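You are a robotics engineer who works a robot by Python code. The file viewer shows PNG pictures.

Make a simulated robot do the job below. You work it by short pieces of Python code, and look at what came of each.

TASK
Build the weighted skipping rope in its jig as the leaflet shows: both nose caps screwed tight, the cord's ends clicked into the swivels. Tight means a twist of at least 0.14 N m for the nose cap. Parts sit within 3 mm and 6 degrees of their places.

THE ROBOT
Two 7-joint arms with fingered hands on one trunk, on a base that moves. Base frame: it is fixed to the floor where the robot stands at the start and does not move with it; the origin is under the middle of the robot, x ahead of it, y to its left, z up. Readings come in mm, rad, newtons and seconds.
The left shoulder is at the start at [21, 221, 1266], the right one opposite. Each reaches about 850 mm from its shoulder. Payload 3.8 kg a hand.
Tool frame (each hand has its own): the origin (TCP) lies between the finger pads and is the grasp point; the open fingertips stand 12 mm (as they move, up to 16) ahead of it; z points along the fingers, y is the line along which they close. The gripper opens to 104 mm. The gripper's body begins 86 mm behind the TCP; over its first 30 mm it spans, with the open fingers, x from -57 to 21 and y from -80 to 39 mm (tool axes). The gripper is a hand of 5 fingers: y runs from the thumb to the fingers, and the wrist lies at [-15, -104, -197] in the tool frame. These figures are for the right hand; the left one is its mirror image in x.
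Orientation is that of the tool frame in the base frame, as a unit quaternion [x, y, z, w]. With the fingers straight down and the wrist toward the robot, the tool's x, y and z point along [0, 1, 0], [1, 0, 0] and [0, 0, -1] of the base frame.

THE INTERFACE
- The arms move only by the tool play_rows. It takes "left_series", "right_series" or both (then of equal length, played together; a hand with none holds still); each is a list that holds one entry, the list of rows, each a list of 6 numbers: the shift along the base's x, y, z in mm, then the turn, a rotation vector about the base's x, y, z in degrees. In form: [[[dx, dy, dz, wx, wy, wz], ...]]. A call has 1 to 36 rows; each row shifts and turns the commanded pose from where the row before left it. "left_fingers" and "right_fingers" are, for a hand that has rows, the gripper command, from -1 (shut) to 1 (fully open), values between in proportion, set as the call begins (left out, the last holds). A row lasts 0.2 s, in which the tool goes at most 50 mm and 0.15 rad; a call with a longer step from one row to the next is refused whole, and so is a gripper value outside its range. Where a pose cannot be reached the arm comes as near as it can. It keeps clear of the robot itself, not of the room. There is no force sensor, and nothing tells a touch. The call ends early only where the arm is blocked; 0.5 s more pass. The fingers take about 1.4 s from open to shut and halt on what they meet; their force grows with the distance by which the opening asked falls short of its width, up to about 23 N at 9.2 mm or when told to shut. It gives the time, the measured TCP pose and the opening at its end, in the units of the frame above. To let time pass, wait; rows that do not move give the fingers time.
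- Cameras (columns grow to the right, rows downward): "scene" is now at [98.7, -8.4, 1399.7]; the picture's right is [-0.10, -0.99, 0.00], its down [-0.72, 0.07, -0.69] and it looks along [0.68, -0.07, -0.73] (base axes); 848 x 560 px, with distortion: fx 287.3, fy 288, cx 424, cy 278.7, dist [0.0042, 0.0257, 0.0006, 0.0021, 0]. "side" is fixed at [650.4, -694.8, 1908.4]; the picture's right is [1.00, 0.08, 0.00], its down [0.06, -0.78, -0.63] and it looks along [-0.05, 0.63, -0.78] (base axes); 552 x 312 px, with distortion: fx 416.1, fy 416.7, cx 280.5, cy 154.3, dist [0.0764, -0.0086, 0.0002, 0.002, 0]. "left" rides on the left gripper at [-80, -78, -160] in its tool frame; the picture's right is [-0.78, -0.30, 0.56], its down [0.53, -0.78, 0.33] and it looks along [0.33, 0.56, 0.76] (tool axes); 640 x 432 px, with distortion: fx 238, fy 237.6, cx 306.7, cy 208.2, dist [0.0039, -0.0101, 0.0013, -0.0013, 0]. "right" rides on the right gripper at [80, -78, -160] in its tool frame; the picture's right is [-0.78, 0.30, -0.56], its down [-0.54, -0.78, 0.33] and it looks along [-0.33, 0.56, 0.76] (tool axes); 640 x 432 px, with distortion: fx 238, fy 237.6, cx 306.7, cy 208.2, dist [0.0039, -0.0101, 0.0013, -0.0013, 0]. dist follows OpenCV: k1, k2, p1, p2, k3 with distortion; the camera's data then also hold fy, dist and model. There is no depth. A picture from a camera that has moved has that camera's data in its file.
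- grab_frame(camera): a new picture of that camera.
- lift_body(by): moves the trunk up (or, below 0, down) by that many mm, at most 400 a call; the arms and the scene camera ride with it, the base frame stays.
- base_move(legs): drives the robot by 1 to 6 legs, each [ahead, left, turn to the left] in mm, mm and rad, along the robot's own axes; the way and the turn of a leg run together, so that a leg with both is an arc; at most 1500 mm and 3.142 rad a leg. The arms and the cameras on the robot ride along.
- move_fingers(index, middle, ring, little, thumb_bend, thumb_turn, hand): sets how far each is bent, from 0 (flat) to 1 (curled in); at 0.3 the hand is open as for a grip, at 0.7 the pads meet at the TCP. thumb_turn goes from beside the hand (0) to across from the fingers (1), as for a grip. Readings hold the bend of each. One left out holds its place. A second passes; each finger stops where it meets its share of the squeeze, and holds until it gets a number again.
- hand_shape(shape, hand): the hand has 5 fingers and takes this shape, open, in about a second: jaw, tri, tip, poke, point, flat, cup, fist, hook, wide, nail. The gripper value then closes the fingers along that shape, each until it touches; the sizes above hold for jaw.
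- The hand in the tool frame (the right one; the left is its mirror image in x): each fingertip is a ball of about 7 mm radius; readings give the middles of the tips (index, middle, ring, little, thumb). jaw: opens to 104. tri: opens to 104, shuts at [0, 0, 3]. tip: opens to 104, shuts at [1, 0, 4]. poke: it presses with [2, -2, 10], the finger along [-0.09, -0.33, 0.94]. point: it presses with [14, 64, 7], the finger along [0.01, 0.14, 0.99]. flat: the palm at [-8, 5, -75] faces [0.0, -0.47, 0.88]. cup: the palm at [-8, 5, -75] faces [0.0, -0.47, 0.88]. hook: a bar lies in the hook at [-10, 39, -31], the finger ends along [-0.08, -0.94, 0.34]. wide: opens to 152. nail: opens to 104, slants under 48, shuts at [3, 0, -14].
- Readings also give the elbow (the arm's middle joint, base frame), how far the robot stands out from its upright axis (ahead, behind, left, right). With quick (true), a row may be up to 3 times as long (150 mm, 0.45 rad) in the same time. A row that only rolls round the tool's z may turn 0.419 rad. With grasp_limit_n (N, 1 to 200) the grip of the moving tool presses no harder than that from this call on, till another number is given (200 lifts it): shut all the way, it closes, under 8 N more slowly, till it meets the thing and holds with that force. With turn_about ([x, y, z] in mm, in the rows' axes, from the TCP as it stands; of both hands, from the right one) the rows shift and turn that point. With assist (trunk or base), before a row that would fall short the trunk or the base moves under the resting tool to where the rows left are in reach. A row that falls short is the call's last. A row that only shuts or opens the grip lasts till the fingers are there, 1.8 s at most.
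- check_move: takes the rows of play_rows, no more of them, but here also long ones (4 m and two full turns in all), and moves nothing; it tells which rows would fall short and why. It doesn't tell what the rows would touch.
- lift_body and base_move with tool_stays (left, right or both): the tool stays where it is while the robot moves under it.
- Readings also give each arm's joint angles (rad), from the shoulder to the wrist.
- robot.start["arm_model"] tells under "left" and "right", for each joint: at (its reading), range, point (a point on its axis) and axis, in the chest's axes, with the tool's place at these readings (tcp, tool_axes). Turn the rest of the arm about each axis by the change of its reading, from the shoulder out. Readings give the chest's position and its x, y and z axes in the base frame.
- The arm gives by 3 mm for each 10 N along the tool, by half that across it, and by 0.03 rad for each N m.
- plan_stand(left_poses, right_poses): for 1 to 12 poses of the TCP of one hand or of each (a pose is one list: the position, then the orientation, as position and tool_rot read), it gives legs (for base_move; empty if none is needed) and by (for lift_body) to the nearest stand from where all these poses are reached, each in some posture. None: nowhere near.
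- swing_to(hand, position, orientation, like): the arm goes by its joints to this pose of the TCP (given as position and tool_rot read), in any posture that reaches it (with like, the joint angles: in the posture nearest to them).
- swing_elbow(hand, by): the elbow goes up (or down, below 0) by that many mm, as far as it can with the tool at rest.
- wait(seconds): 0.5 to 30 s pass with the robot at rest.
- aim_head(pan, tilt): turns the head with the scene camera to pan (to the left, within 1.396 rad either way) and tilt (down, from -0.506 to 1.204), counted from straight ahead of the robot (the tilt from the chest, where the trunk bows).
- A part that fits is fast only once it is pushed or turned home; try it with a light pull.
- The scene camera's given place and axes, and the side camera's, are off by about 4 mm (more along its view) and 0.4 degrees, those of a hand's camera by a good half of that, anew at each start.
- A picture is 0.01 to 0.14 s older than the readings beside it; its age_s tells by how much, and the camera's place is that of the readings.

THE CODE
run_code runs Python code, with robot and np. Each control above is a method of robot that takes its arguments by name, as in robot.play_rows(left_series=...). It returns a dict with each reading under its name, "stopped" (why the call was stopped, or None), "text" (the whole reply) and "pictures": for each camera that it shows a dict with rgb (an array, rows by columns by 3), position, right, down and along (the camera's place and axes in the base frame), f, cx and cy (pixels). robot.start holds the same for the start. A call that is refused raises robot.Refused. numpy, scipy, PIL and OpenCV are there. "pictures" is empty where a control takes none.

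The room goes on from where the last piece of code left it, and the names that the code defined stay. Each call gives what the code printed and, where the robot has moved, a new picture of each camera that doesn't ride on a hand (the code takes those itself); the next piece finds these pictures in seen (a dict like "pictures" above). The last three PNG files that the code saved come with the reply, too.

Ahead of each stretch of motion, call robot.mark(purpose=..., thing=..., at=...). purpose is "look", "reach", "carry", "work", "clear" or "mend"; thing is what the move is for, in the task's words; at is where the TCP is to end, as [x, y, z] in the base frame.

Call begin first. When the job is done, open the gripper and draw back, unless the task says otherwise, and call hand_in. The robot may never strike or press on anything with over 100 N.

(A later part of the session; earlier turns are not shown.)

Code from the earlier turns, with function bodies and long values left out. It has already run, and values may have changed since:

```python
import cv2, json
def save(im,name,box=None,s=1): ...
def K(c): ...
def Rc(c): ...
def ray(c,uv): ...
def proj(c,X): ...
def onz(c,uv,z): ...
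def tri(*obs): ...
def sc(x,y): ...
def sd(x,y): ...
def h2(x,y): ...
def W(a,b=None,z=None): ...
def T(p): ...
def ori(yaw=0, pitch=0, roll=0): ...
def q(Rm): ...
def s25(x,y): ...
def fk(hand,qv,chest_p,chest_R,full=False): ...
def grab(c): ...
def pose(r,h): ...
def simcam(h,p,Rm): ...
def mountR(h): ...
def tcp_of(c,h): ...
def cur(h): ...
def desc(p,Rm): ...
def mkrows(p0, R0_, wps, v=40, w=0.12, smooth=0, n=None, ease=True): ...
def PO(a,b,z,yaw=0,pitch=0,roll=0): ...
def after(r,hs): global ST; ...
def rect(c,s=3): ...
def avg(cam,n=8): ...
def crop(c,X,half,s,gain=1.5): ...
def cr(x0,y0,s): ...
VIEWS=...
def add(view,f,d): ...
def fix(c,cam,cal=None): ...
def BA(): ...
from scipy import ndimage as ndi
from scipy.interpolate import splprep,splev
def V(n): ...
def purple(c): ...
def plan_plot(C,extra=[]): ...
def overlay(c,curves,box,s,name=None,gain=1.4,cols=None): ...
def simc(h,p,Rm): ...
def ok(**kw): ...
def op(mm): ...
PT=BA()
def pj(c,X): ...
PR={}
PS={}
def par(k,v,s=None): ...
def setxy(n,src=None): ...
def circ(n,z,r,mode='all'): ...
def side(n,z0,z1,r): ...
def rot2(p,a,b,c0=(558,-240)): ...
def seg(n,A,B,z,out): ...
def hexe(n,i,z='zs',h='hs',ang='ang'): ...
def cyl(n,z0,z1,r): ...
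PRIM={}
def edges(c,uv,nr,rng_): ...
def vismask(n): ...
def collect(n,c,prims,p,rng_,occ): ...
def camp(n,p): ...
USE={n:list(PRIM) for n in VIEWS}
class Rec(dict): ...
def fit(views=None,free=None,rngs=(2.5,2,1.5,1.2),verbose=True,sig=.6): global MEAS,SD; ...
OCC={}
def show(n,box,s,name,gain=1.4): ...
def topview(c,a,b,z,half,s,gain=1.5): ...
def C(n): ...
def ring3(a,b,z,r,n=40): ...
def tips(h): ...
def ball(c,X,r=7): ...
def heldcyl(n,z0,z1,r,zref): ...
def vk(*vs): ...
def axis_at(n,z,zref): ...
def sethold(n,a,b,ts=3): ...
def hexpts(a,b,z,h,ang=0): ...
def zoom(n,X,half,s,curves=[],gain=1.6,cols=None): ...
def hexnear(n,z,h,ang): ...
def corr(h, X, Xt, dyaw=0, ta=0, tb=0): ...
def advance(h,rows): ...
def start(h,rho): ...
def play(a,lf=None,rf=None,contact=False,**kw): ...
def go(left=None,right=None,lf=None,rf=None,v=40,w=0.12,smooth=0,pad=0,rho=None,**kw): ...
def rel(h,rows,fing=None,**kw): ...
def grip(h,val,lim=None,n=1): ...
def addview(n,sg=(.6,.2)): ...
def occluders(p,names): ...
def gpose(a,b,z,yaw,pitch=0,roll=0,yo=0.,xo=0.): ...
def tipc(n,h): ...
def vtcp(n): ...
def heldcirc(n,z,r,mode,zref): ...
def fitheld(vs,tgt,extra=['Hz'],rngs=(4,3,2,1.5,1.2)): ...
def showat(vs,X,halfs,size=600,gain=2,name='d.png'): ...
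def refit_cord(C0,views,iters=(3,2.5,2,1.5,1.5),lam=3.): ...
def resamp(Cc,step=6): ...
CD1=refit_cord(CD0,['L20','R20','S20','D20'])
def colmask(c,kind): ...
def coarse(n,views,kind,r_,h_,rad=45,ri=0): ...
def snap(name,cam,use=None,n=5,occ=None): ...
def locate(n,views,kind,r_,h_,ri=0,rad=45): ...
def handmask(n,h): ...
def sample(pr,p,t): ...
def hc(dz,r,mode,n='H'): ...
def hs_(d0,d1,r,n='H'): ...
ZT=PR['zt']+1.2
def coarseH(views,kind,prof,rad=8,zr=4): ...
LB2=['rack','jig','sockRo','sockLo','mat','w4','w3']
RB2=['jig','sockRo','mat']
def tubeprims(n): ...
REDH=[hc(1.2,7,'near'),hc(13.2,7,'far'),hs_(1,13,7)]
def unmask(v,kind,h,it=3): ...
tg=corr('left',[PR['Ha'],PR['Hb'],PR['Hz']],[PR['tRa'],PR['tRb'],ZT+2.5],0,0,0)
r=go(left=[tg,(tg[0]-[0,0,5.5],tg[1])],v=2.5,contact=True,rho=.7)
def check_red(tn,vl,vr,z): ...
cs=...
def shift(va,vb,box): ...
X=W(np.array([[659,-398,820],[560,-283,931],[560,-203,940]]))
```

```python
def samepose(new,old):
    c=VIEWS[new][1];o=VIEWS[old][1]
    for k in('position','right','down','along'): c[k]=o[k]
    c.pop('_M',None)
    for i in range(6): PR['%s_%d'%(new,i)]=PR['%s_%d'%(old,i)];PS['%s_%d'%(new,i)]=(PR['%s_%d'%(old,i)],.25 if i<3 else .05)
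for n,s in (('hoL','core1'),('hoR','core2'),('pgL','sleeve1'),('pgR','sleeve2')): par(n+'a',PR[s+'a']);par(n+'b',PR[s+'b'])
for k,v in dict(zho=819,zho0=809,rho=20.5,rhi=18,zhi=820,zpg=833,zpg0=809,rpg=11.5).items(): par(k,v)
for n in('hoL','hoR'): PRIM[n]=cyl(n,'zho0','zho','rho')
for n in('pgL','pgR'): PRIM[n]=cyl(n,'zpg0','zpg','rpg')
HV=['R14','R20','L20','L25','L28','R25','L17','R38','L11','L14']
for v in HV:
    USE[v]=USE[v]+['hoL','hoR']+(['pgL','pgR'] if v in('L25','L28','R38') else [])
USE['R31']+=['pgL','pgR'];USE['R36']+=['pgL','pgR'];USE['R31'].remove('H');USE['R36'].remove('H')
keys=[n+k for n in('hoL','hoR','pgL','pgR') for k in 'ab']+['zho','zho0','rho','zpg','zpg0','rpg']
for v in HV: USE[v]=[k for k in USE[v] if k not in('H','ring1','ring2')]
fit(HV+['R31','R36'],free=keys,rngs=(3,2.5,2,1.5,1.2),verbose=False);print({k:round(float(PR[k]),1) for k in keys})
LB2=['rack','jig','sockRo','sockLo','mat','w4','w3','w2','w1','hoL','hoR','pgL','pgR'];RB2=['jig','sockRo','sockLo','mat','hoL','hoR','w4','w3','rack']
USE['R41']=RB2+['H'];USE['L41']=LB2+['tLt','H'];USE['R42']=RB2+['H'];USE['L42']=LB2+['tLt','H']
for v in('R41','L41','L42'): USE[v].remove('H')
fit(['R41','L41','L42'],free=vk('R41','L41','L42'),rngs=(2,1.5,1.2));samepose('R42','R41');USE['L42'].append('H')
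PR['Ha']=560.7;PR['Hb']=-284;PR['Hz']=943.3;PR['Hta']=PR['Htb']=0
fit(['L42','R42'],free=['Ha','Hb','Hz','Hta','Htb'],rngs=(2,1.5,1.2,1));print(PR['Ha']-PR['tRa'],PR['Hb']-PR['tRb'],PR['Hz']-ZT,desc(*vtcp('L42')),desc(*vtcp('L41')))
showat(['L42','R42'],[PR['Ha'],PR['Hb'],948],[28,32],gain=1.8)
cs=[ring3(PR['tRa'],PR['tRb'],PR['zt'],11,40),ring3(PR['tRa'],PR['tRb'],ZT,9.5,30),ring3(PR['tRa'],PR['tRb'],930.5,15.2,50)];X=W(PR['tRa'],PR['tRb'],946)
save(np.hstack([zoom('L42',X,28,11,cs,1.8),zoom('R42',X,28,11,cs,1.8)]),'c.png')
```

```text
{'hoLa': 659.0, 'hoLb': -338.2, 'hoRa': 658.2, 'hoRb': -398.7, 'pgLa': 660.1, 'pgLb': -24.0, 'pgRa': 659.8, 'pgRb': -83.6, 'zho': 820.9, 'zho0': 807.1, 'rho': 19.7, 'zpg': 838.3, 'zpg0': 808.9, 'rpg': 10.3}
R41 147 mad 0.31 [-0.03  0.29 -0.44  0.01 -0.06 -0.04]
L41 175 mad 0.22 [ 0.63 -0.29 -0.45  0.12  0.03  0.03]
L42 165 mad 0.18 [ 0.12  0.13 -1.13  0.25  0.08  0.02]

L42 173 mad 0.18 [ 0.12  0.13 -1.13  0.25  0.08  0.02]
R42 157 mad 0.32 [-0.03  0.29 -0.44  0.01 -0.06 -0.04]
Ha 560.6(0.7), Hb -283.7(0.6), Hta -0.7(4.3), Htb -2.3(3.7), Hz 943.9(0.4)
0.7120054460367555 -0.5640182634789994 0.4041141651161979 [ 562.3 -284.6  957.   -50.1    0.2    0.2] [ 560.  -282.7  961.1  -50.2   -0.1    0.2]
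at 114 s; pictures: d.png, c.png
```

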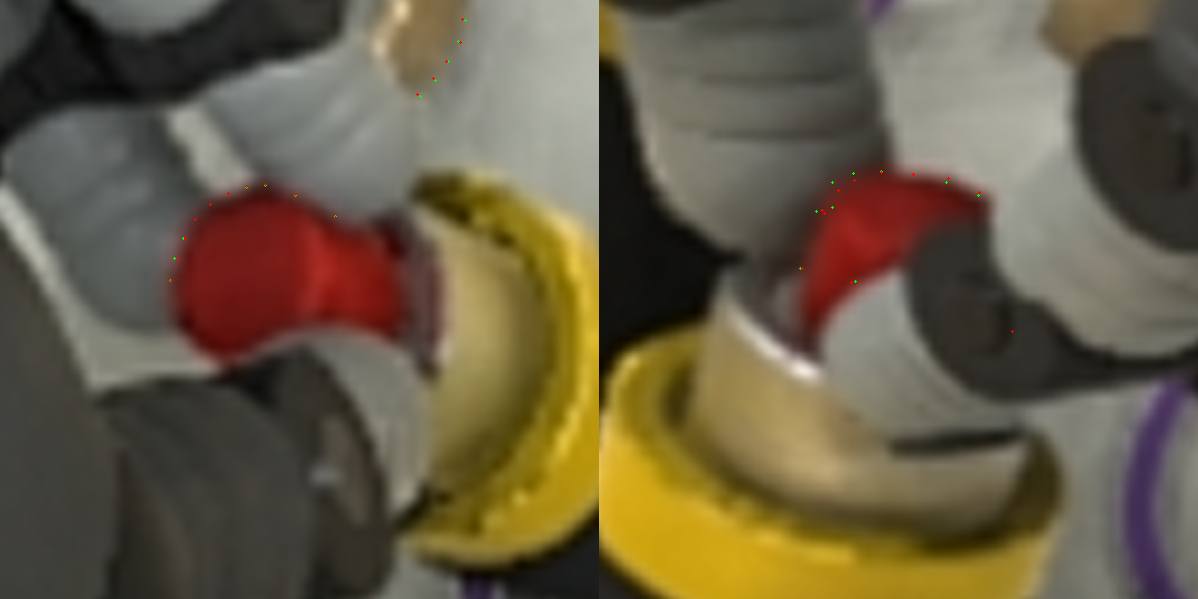

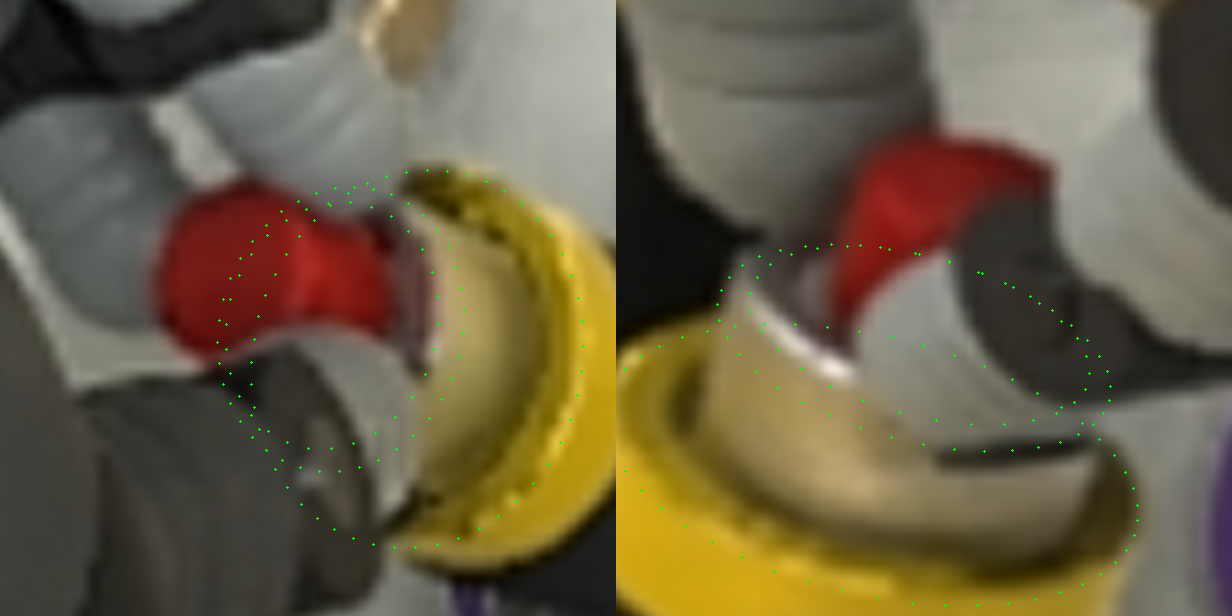

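```python
robot.mark(purpose='work',thing='first red buffer, eased into the right core',at=W(561,-283,954).tolist())
r=rel('left',[[0,0,3.2]],contact=True);print(r['left_fingertips'])
def check_red(tn,vl,vr,z,ref,full=True):
    ot='tLt' if tn=='tR' else 'tRt'
    snap(vl,'left',LB2+[ot]);snap(vr,'right',RB2+['tRt']*(tn=='tL'));unmask(vl,'red','left')
    if ref: samepose(vr,ref)
    sethold('H',PR[tn+'a'],PR[tn+'b'],5);par('Hz',z);PRIM['H']=REDH if full else [hc(13.2,7,'far'),hs_(4,13,7)]
    fit([vl,vr],free=vk(vl,vr),rngs=(2.5,1.5,1.2),verbose=False)
    coarseH([vl,vr],'red',[(6.2,3),(6.2,7),(6,12.5),(2,14)],4,3)
    fitheld([vl,vr],tn,rngs=(2.5,2,1.5,1.2));print('above',PR['Hz']-ZT,desc(*vtcp(vl)));showat([vl,vr],[PR['Ha'],PR['Hb'],948],[28,32],gain=1.8)
check_red('tR','L43','R43',ZT+1,'R41')
cs=[ring3(PR['tRa'],PR['tRb'],ZT,9.5,30)];X=W(PR['tRa'],PR['tRb'],946)
save(np.hstack([zoom('L43',X,28,11,cs,1.8),zoom('R43',X,28,11,cs,1.8)]),'c.png')
```

```text
left 59 cam-tcp [ 561.1 -284.6  957.7  -50.3    0.1    0.1] read [ 560.8 -284.3  958.   -50.2    0.1    0.1] open 7.7 q [0.536, 0.241, -0.888, 1.991, 0.468, -1.433, 0.202] elbow [ 354.   66. 1023.]
   err [-0.7 -0.4  0.4] [-0.1  0.  -0. ]
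[[-8.2, 8.0, 3.8], [9.7, 8.1, 2.4], [25.0, -4.8, -65.1], [37.2, -5.2, -70.1], [0.3, -12.7, 2.5]]
coarse [ 559.9 -283.9  944.5] 0.56
L43 193 mad 0.17 [ 0.03 -0.39  0.06  0.11  0.09 -0.02]
R43 168 mad 0.29 [-0.13  0.41 -0.52  0.02 -0.04 -0.03]
Ha 560.2(0.5), Hb -284.0(0.5), Hta -1.1(3.7), Htb -1.5(3.0), Hz 944.4(0.4)
OFF 0.38 -0.89 tilt -1.1 -1.5
above 0.8895484152396875 [ 561.4 -284.6  957.9  -50.2    0.     0.2]
at 114 s; pictures: scene, side, d.png, c.png
```

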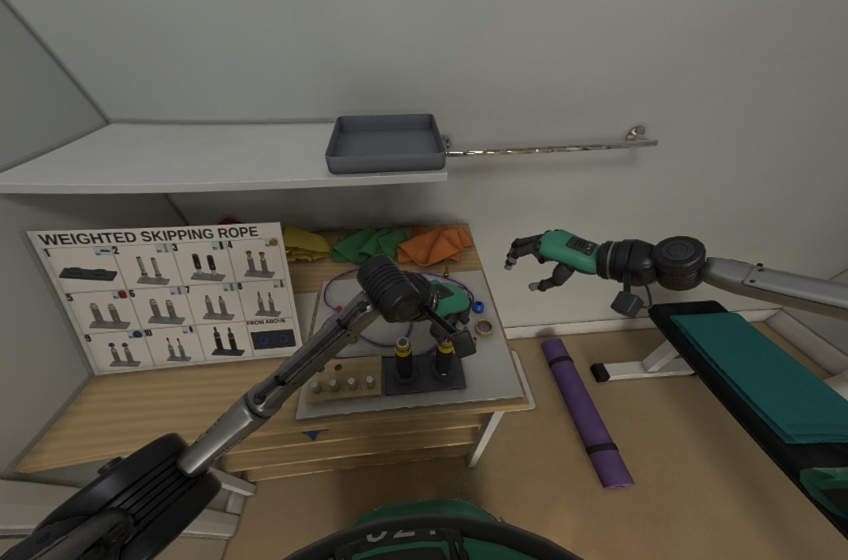

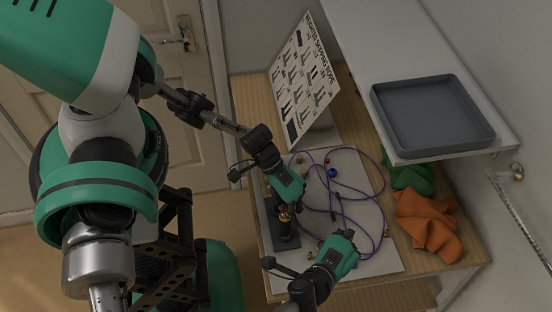

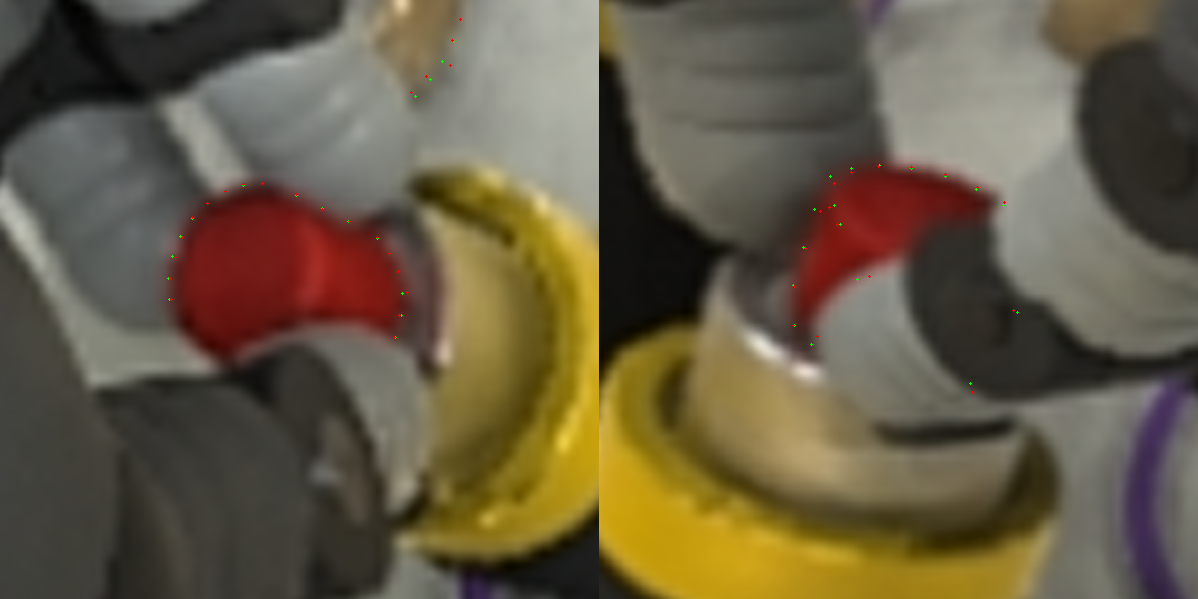

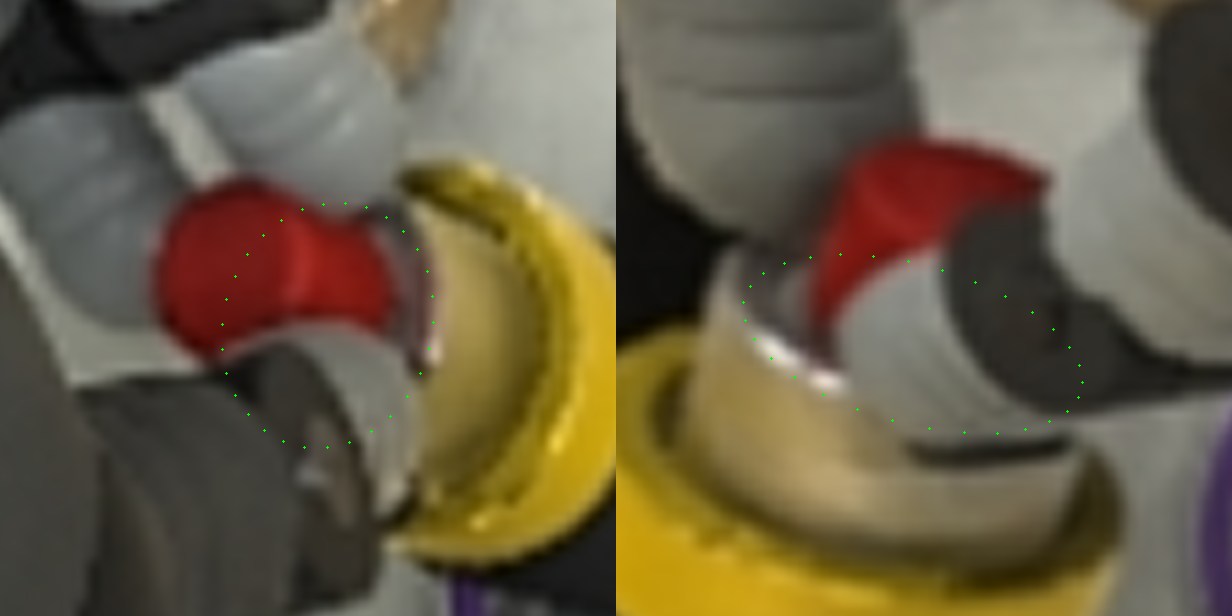

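```python
for nm_,box in dict(holders=(140,250,220,330),ringRlow=(50,172,100,190),sock=(15,265,110,310),plug=(160,200,215,250)).items(): print(nm_,shift('R41','R42',box),shift('R41','R43',box))
u=pj(C('R41'),W(np.array([[PR['tRa'],PR['tRb'],935]])))[0].round().astype(int)
save(np.hstack([overlay(VIEWS[v][1],[],(u[0]-32,u[1]-35,u[0]+32,u[1]+40),7,None,1.7) for v in('R41','R42','R43')]),'c.png')
PR['zt0']=PR['zt']
for vs in (['R38','S38','R37','L37'],['R38'],['R41','L41'],['R42','L42'],['R43','L43']):
    a0,b0=PR['tRa'],PR['tRb'];U={v:list(USE[v]) for v in vs}
    PRIM['tRs2']=[('side','tR',lambda p:(p['tRa'],p['tRb'],931,942,p['rc']),None)]
    for v in vs: USE[v]=['tRs2'] if v!='R38' else ['tRt']
    PS['tRa']=(a0,1);PS['tRb']=(b0,1)
    OC={v:OCC[v] for v in vs}
    for v in vs: OCC[v]=[]
    try:
        fit([v for v in vs if v in('R38','R41','L41','R42','L42','R43','L43')],free=['tRa','tRb'],rngs=(2,1.5,1.2),verbose=False);print(vs,round(PR['tRa']-a0,2),round(PR['tRb']-b0,2),SD)
    except Exception as e: print(e)
    PR['tRa'],PR['tRb']=a0,b0;USE.update(U);OCC.update(OC)
```

```text
holders [0.07 0.05] [ 0.2  -0.12]
ringRlow [-0.14  0.44] [-0.61  0.34]
sock [0.14 0.05] [-0.25 -0.1 ]
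plug [0.03 0.03] [ 0.2  -0.15]
['R38', 'S38', 'R37', 'L37'] -0.02 0.09 {'tRa': np.float64(0.19470817845818625), 'tRb': np.float64(0.27007750584023077)}
['R38'] -0.02 0.09 {'tRa': np.float64(0.19470817845818625), 'tRb': np.float64(0.27007750584023077)}
['R41', 'L41'] 0.35 0.25 {'tRa': np.float64(0.24565699967568985), 'tRb': np.float64(0.38244332252368357)}
['R42', 'L42'] 0.33 -0.2 {'tRa': np.float64(0.2626491697777967), 'tRb': np.float64(0.3761471381457434)}
['R43', 'L43'] -0.27 -0.52 {'tRa': np.float64(0.23159563962281055), 'tRb': np.float64(0.36918597635848044)}
at 114 s; pictures: c.png
```

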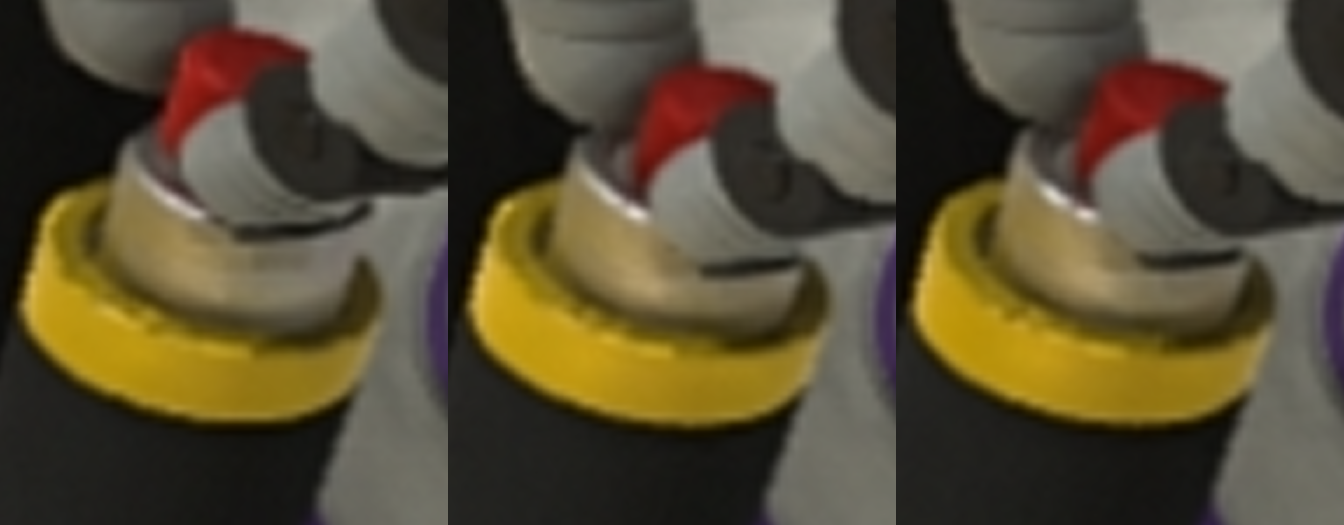

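```python
USE['L20']=[k for k in USE['L20'] if k not in('sleeve2',)]
out=[]
for v,n in (('L20','tL'),('L20','tR'),('R38','tR'),('R36','tL')):
    a=topview(C(v),PR[n+'a'],PR[n+'b'],943.5,14,24,1.6)
    for r_ in (7,8,9,10,11):
        for t in np.linspace(0,2*np.pi,24,endpoint=False): cv2.circle(a,(int(336+24*r_*np.cos(t)),int(336+24*r_*np.sin(t))),1,(0,255,0) if r_%2 else (255,0,0),-1)
    out.append(a)
save(np.vstack([np.hstack(out[:2]),np.hstack(out[2:])]),'c.png')
```

```text
at 114 s; pictures: c.png
```

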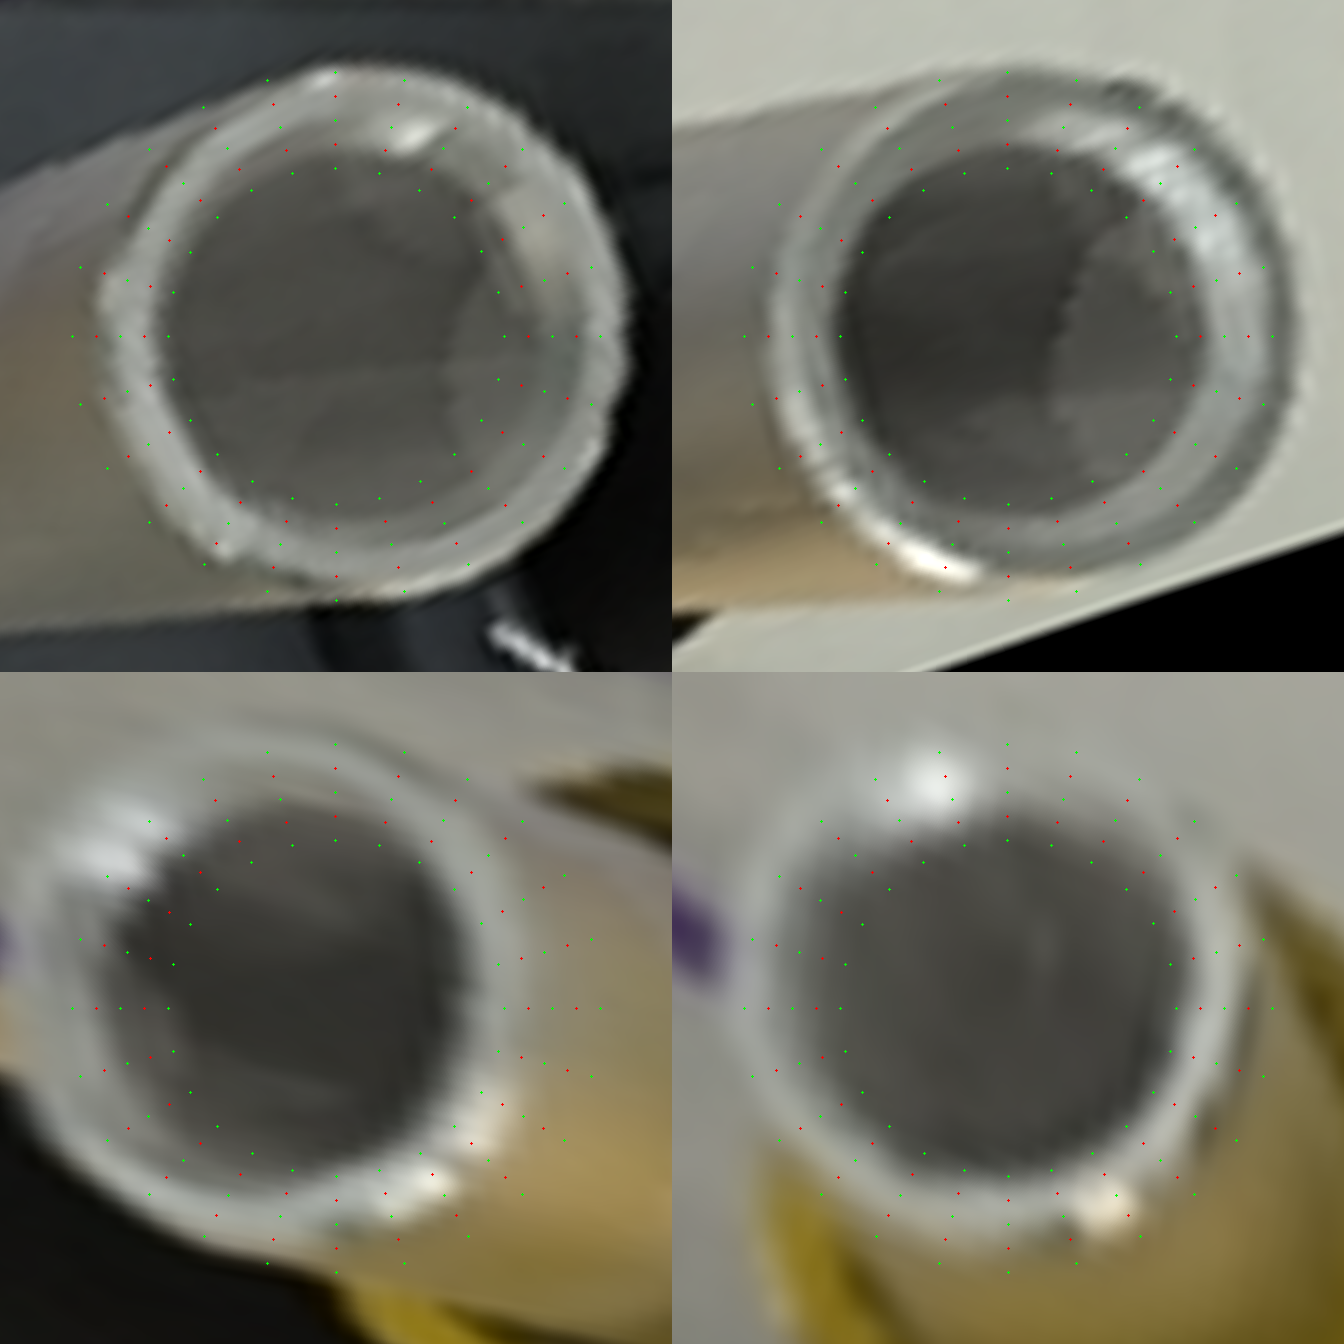

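```python
ZT=944.7
r=rel('left',[[-.5,.6,0],[0,0,-1],[0,0,-1]],contact=True);print(r['left_fingertips'])
check_red('tR','L44','R44',ZT-1.5,'R43',full=False)
r=grip('left',op(24))
snap('L45','left',LB2+['tLt']);snap('R45','right',RB2);samepose('R45','R44')
X=W(PR['tRa'],PR['tRb'],944);save(np.hstack([zoom('L45',X,35,9,[],1.8),zoom('R45',X,35,9,[],1.8)]),'c.png')
```

```text
left 60 cam-tcp [ 561.7 -283.4  957.9  -50.3    0.2    0.2] read [ 561.2 -282.9  959.3  -50.2    0.1    0.2] open 7.8 q [0.532, 0.244, -0.888, 1.995, 0.468, -1.429, 0.201] elbow [ 356.   68. 1023.]
   err [0.4 0.2 2.6] [-0.1 -0.1 -0. ]
[[-8.2, 8.0, 3.8], [9.7, 8.1, 2.4], [25.0, -4.8, -65.1], [37.2, -5.2, -70.1], [0.3, -12.7, 2.5]]
coarse [ 559.9 -283.1  945.2] 0.56
L44 187 mad 0.18 [ 0.22 -0.43  0.11  0.14 -0.02  0.04]
R44 167 mad 0.31 [-0.11  0.47 -0.57  0.02 -0.05 -0.02]
Ha 560.2(0.7), Hb -282.8(0.6), Hta -0.6(4.4), Htb -1.8(3.6), Hz 944.2(0.4)
OFF 0.34 0.30 tilt -0.6 -1.8
above -0.5031107268628148 [ 561.5 -283.4  957.7  -50.2    0.1    0.2]
left 61 cam-tcp [ 561.5 -283.1  957.7  -50.2    0.2    0.2] read [ 561.  -282.6  959.   -50.2    0.1    0.2] open 27.3 q [0.532, 0.246, -0.888, 1.997, 0.466, -1.429, 0.202] elbow [ 356.   68. 1023.]
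   err [0.2 0.5 2.4] [-0.1 -0.1  0. ]
[[-9.1, 20.1, 4.1], [8.7, 21.1, 2.6], [24.5, -6.1, -57.1], [36.9, -7.9, -63.2], [0.3, -20.3, 3.0]]
at 117 s; pictures: scene, side, d.png, c.png
```

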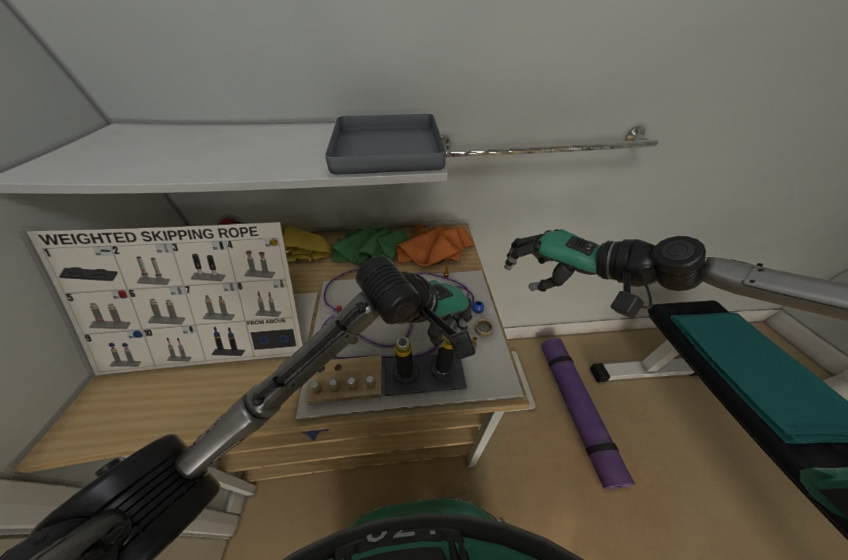

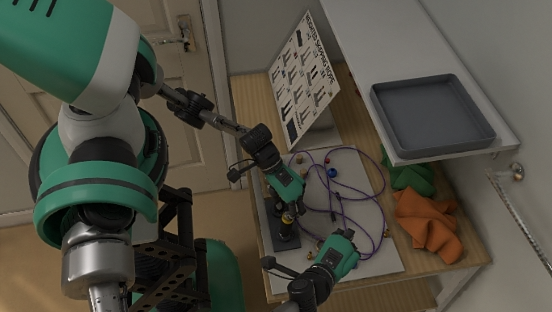

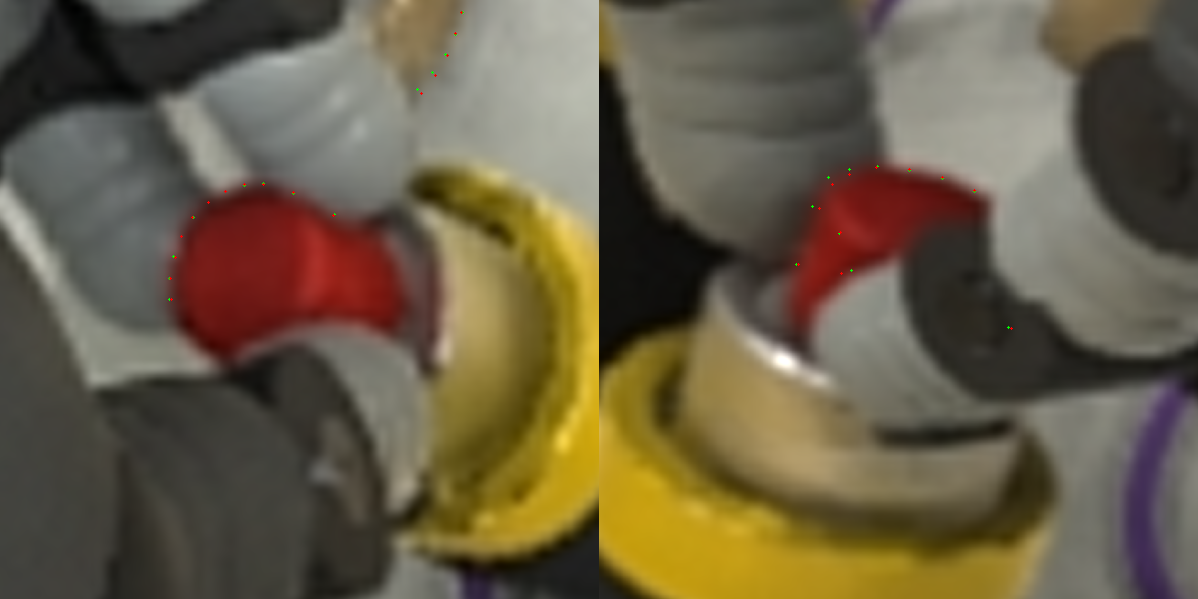

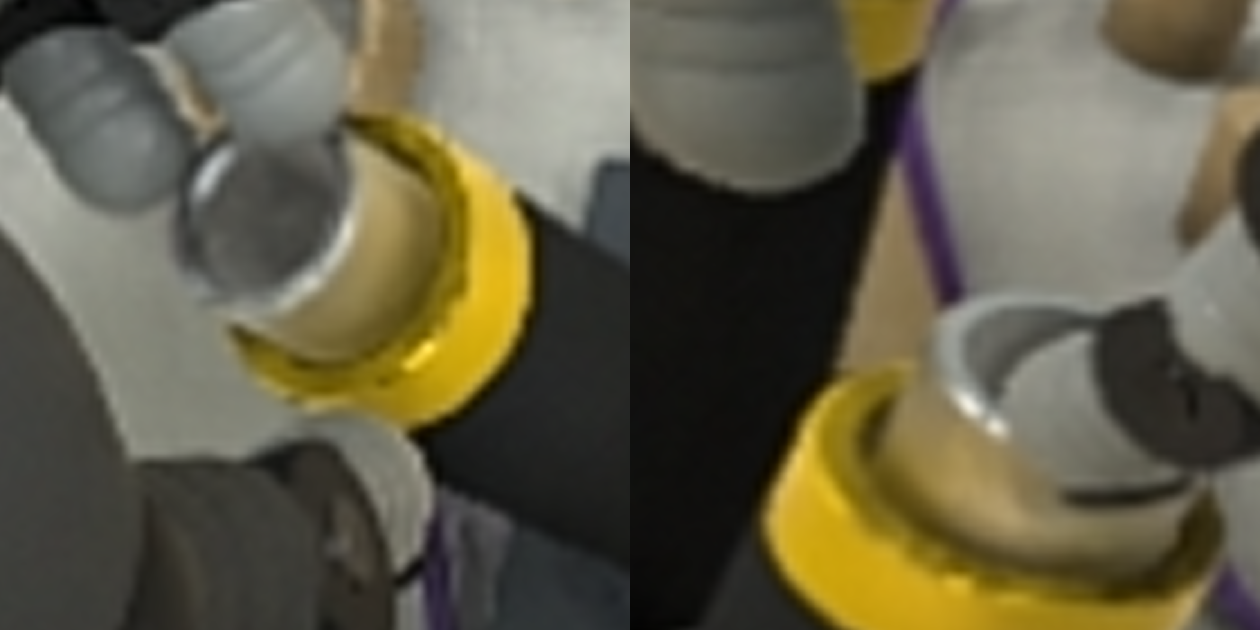

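```python
robot.mark(purpose='clear',thing='first red buffer',at=W(561,-283,985).tolist())
r=rel('left',[[0,0,4],[0,0,8],[0,0,14]],contact=False)
snap('L46','left',LB2+['tLt']);snap('R46','right',RB2+['tLt']);samepose('R46','R44')
fit(['L46','R46'],free=vk('L46','R46'),rngs=(2.5,1.5,1.2))
cs=[ring3(PR['tRa'],PR['tRb'],ZT,9.5,30),ring3(PR['tRa'],PR['tRb'],930.5,15.2,50),ring3(PR['tRa'],PR['tRb'],832,16,50)]
X=W(PR['tRa'],PR['tRb'],900);save(np.hstack([zoom('L46',X,55,6,cs,1.8),zoom('R46',X,82,660/164,cs,1.8)]),'c.png')
```

```text
left 62 cam-tcp [ 560.6 -283.6  980.5  -50.3    0.     0.1] read [ 560.1 -283.1  982.   -50.2   -0.     0.2] open 24.4 q [0.569, 0.227, -0.869, 2.021, 0.492, -1.494, 0.213] elbow [ 364.   63. 1028.]
   err [-0.7  0.  -0.8] [-0.1  0.  -0. ]
L46 177 mad 0.2 [-0.26 -0.25 -0.15  0.14  0.06 -0.04]
R46 168 mad 0.29 [-0.12  0.46 -0.64  0.   -0.05 -0.02]
at 118 s; pictures: scene, side, c.png
```

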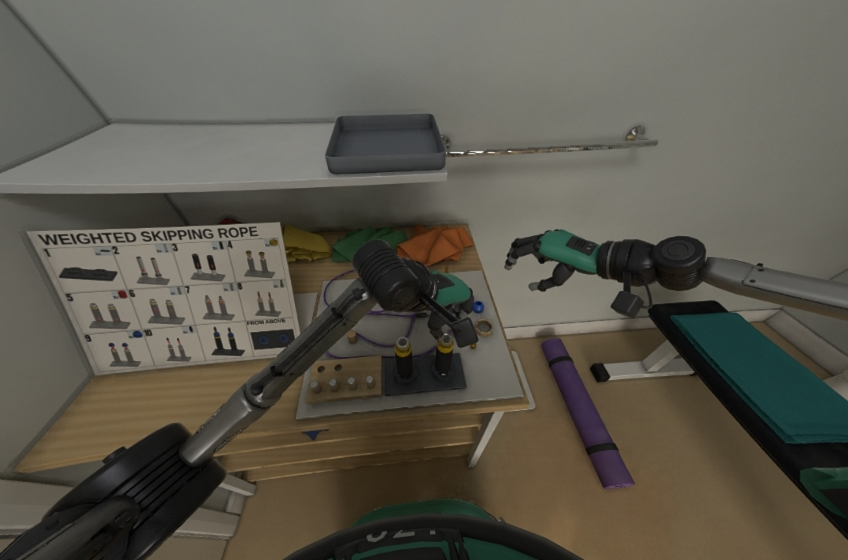

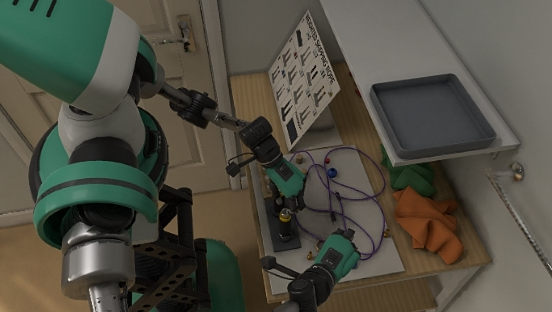

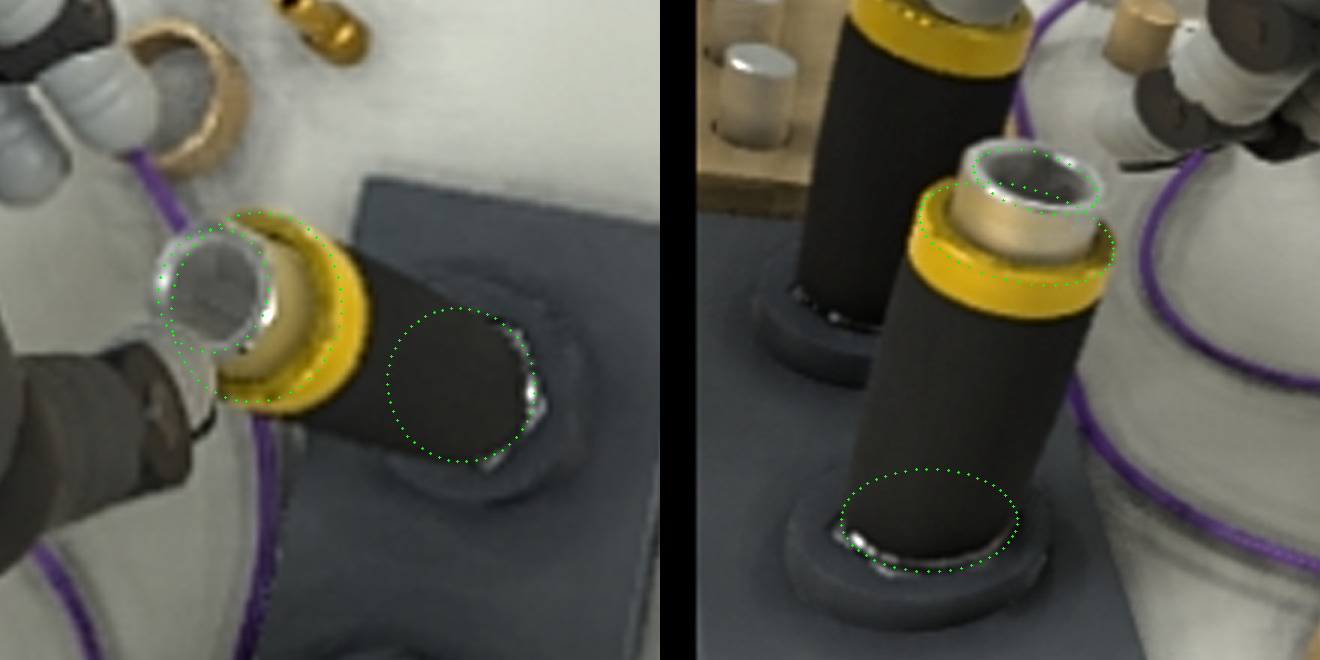

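```python
def trace(view,pix,others,zmax=935,n=None):
    cL=C(view);pix=np.array(pix,float);tck,_=splprep(pix.T,s=0,k=min(3,len(pix)-1));L_=np.linalg.norm(np.diff(pix,axis=0),axis=1).sum()
    px=np.array(splev(np.linspace(0,1,n or int(L_/3)),tck)).T;PM={v:ndi.gaussian_filter(purple(VIEWS[v][1]),.7) for v in others+[view]}
    for it in range(3):
        tg_=np.gradient(px,axis=0);nr=np.c_[-tg_[:,1],tg_[:,0]];nr/=np.linalg.norm(nr,axis=1)[:,None]
        o=np.linspace(-3,3,13);val=np.array([ndi.map_coordinates(PM[view],(px+nr*k)[:,::-1].T,order=1) for k in o])**2+1e-9
        px=px+nr*ndi.gaussian_filter1d((val*o[:,None]).sum(0)/val.sum(0),1.2)[:,None]
    zs=np.arange(806,zmax,1.);XX=np.array([[onz(cL,p,z) for z in (806,zmax)] for p in px]);XX=XX[:,:1]+(XX[:,1:]-XX[:,:1])*((zs-806)/(zmax-806))[None,:,None]
    cost=np.zeros(XX.shape[:2])
    for v in others:
        uv=pj(C(v),XX.reshape(-1,3));m=PM[v]/np.percentile(PM[v][PM[v]>.02],70);cost-=np.clip(ndi.map_coordinates(m,uv[:,::-1].T,order=1),0,1).reshape(cost.shape)
    Dm=.012*(zs[:,None]-zs[None])**2;acc=cost[0].copy();bp=[]
    for i in range(1,len(px)):
        t=acc[None]+Dm;bp.append(t.argmin(1));acc=t.min(1)+cost[i]
    j=acc.argmin();js=[j]
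    for b in bp[::-1]: j=b[j];js.append(j)
    return T(ndi.gaussian_filter1d(XX[np.arange(len(px)),js[::-1]],1,axis=0,mode='nearest'))
fit(['S38','D38'],free=vk('S38','D38'),rngs=(2,1.5,1.2),verbose=False)
f36=cr(300,80,3.5)
arch=trace('L36',[f36(*p) for p in [(237,470),(300,478),(355,502),(377,545),(350,590),(305,650),(268,720),(261,790),(280,875),(340,965),(450,995),(550,940),(600,850),(650,740)]],['R36','R38','S38','D38','L38','R41'])
i0=np.argmin(np.linalg.norm(CD1[80:125]-arch[0],axis=1))+80;i1=np.argmin(np.linalg.norm(CD1[150:200]-arch[-1],axis=1))+150
CD2=resamp(np.r_[CD1[:i0],arch,CD1[i1+1:]])
CV=['L36','R36','R38','S38','D38','L38','L39','R41']
CD2=refit_cord(CD2,CV,iters=(5,4,4,3,3,2.5,2,1.5),lam=6)
for v in('L38',): USE[v]=['mat']
locate('red2',['L38','R38'],'red',6.8,13,rad=12)
def setPT():
    PT.clear()
    for n in('sockL','sockR','w1','w2','w3','w4','red2','cap1','cap2','sw1','sw2'): PT[n]=W(PR[n+'a'],PR[n+'b'],810)
    PT['tubH1']=W(PR['hoLa'],PR['hoLb'],810);PT['tubH2']=W(PR['hoRa'],PR['hoRb'],810);PT['redP1']=W(PR['pgLa'],PR['pgLb'],810);PT['redP2']=W(PR['pgRa'],PR['pgRb'],810)
PR['cap1a'],PR['cap1b']=coarse('cap1',['L38','R38','L36'],'blue',15,22,rad=15);PR['cap2a'],PR['cap2b']=coarse('cap2',['R38','L36','R41'],'blue',15,22,rad=25)
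setPT();plan_plot(CD2)
overlay(C('L38'),[W(CD2)],(200,80,640,432),2.5,'l.png');overlay(C('R38'),[W(CD2)],(0,20,320,340),3.5,'r.png');
```

```text
red2 coarse [751.7 -41.5] moved 1.5 score 0.75
red2 at 752.2 -42.9 (sd 0.2 0.2), was 751.7 -43.0
cap1 coarse [753.9 -91.5] moved 2.1 score 0.84
cap2 coarse [ 722.3 -399.2] moved 14.1 score 0.87
at 118 s; pictures: p.png, l.png, r.png
```

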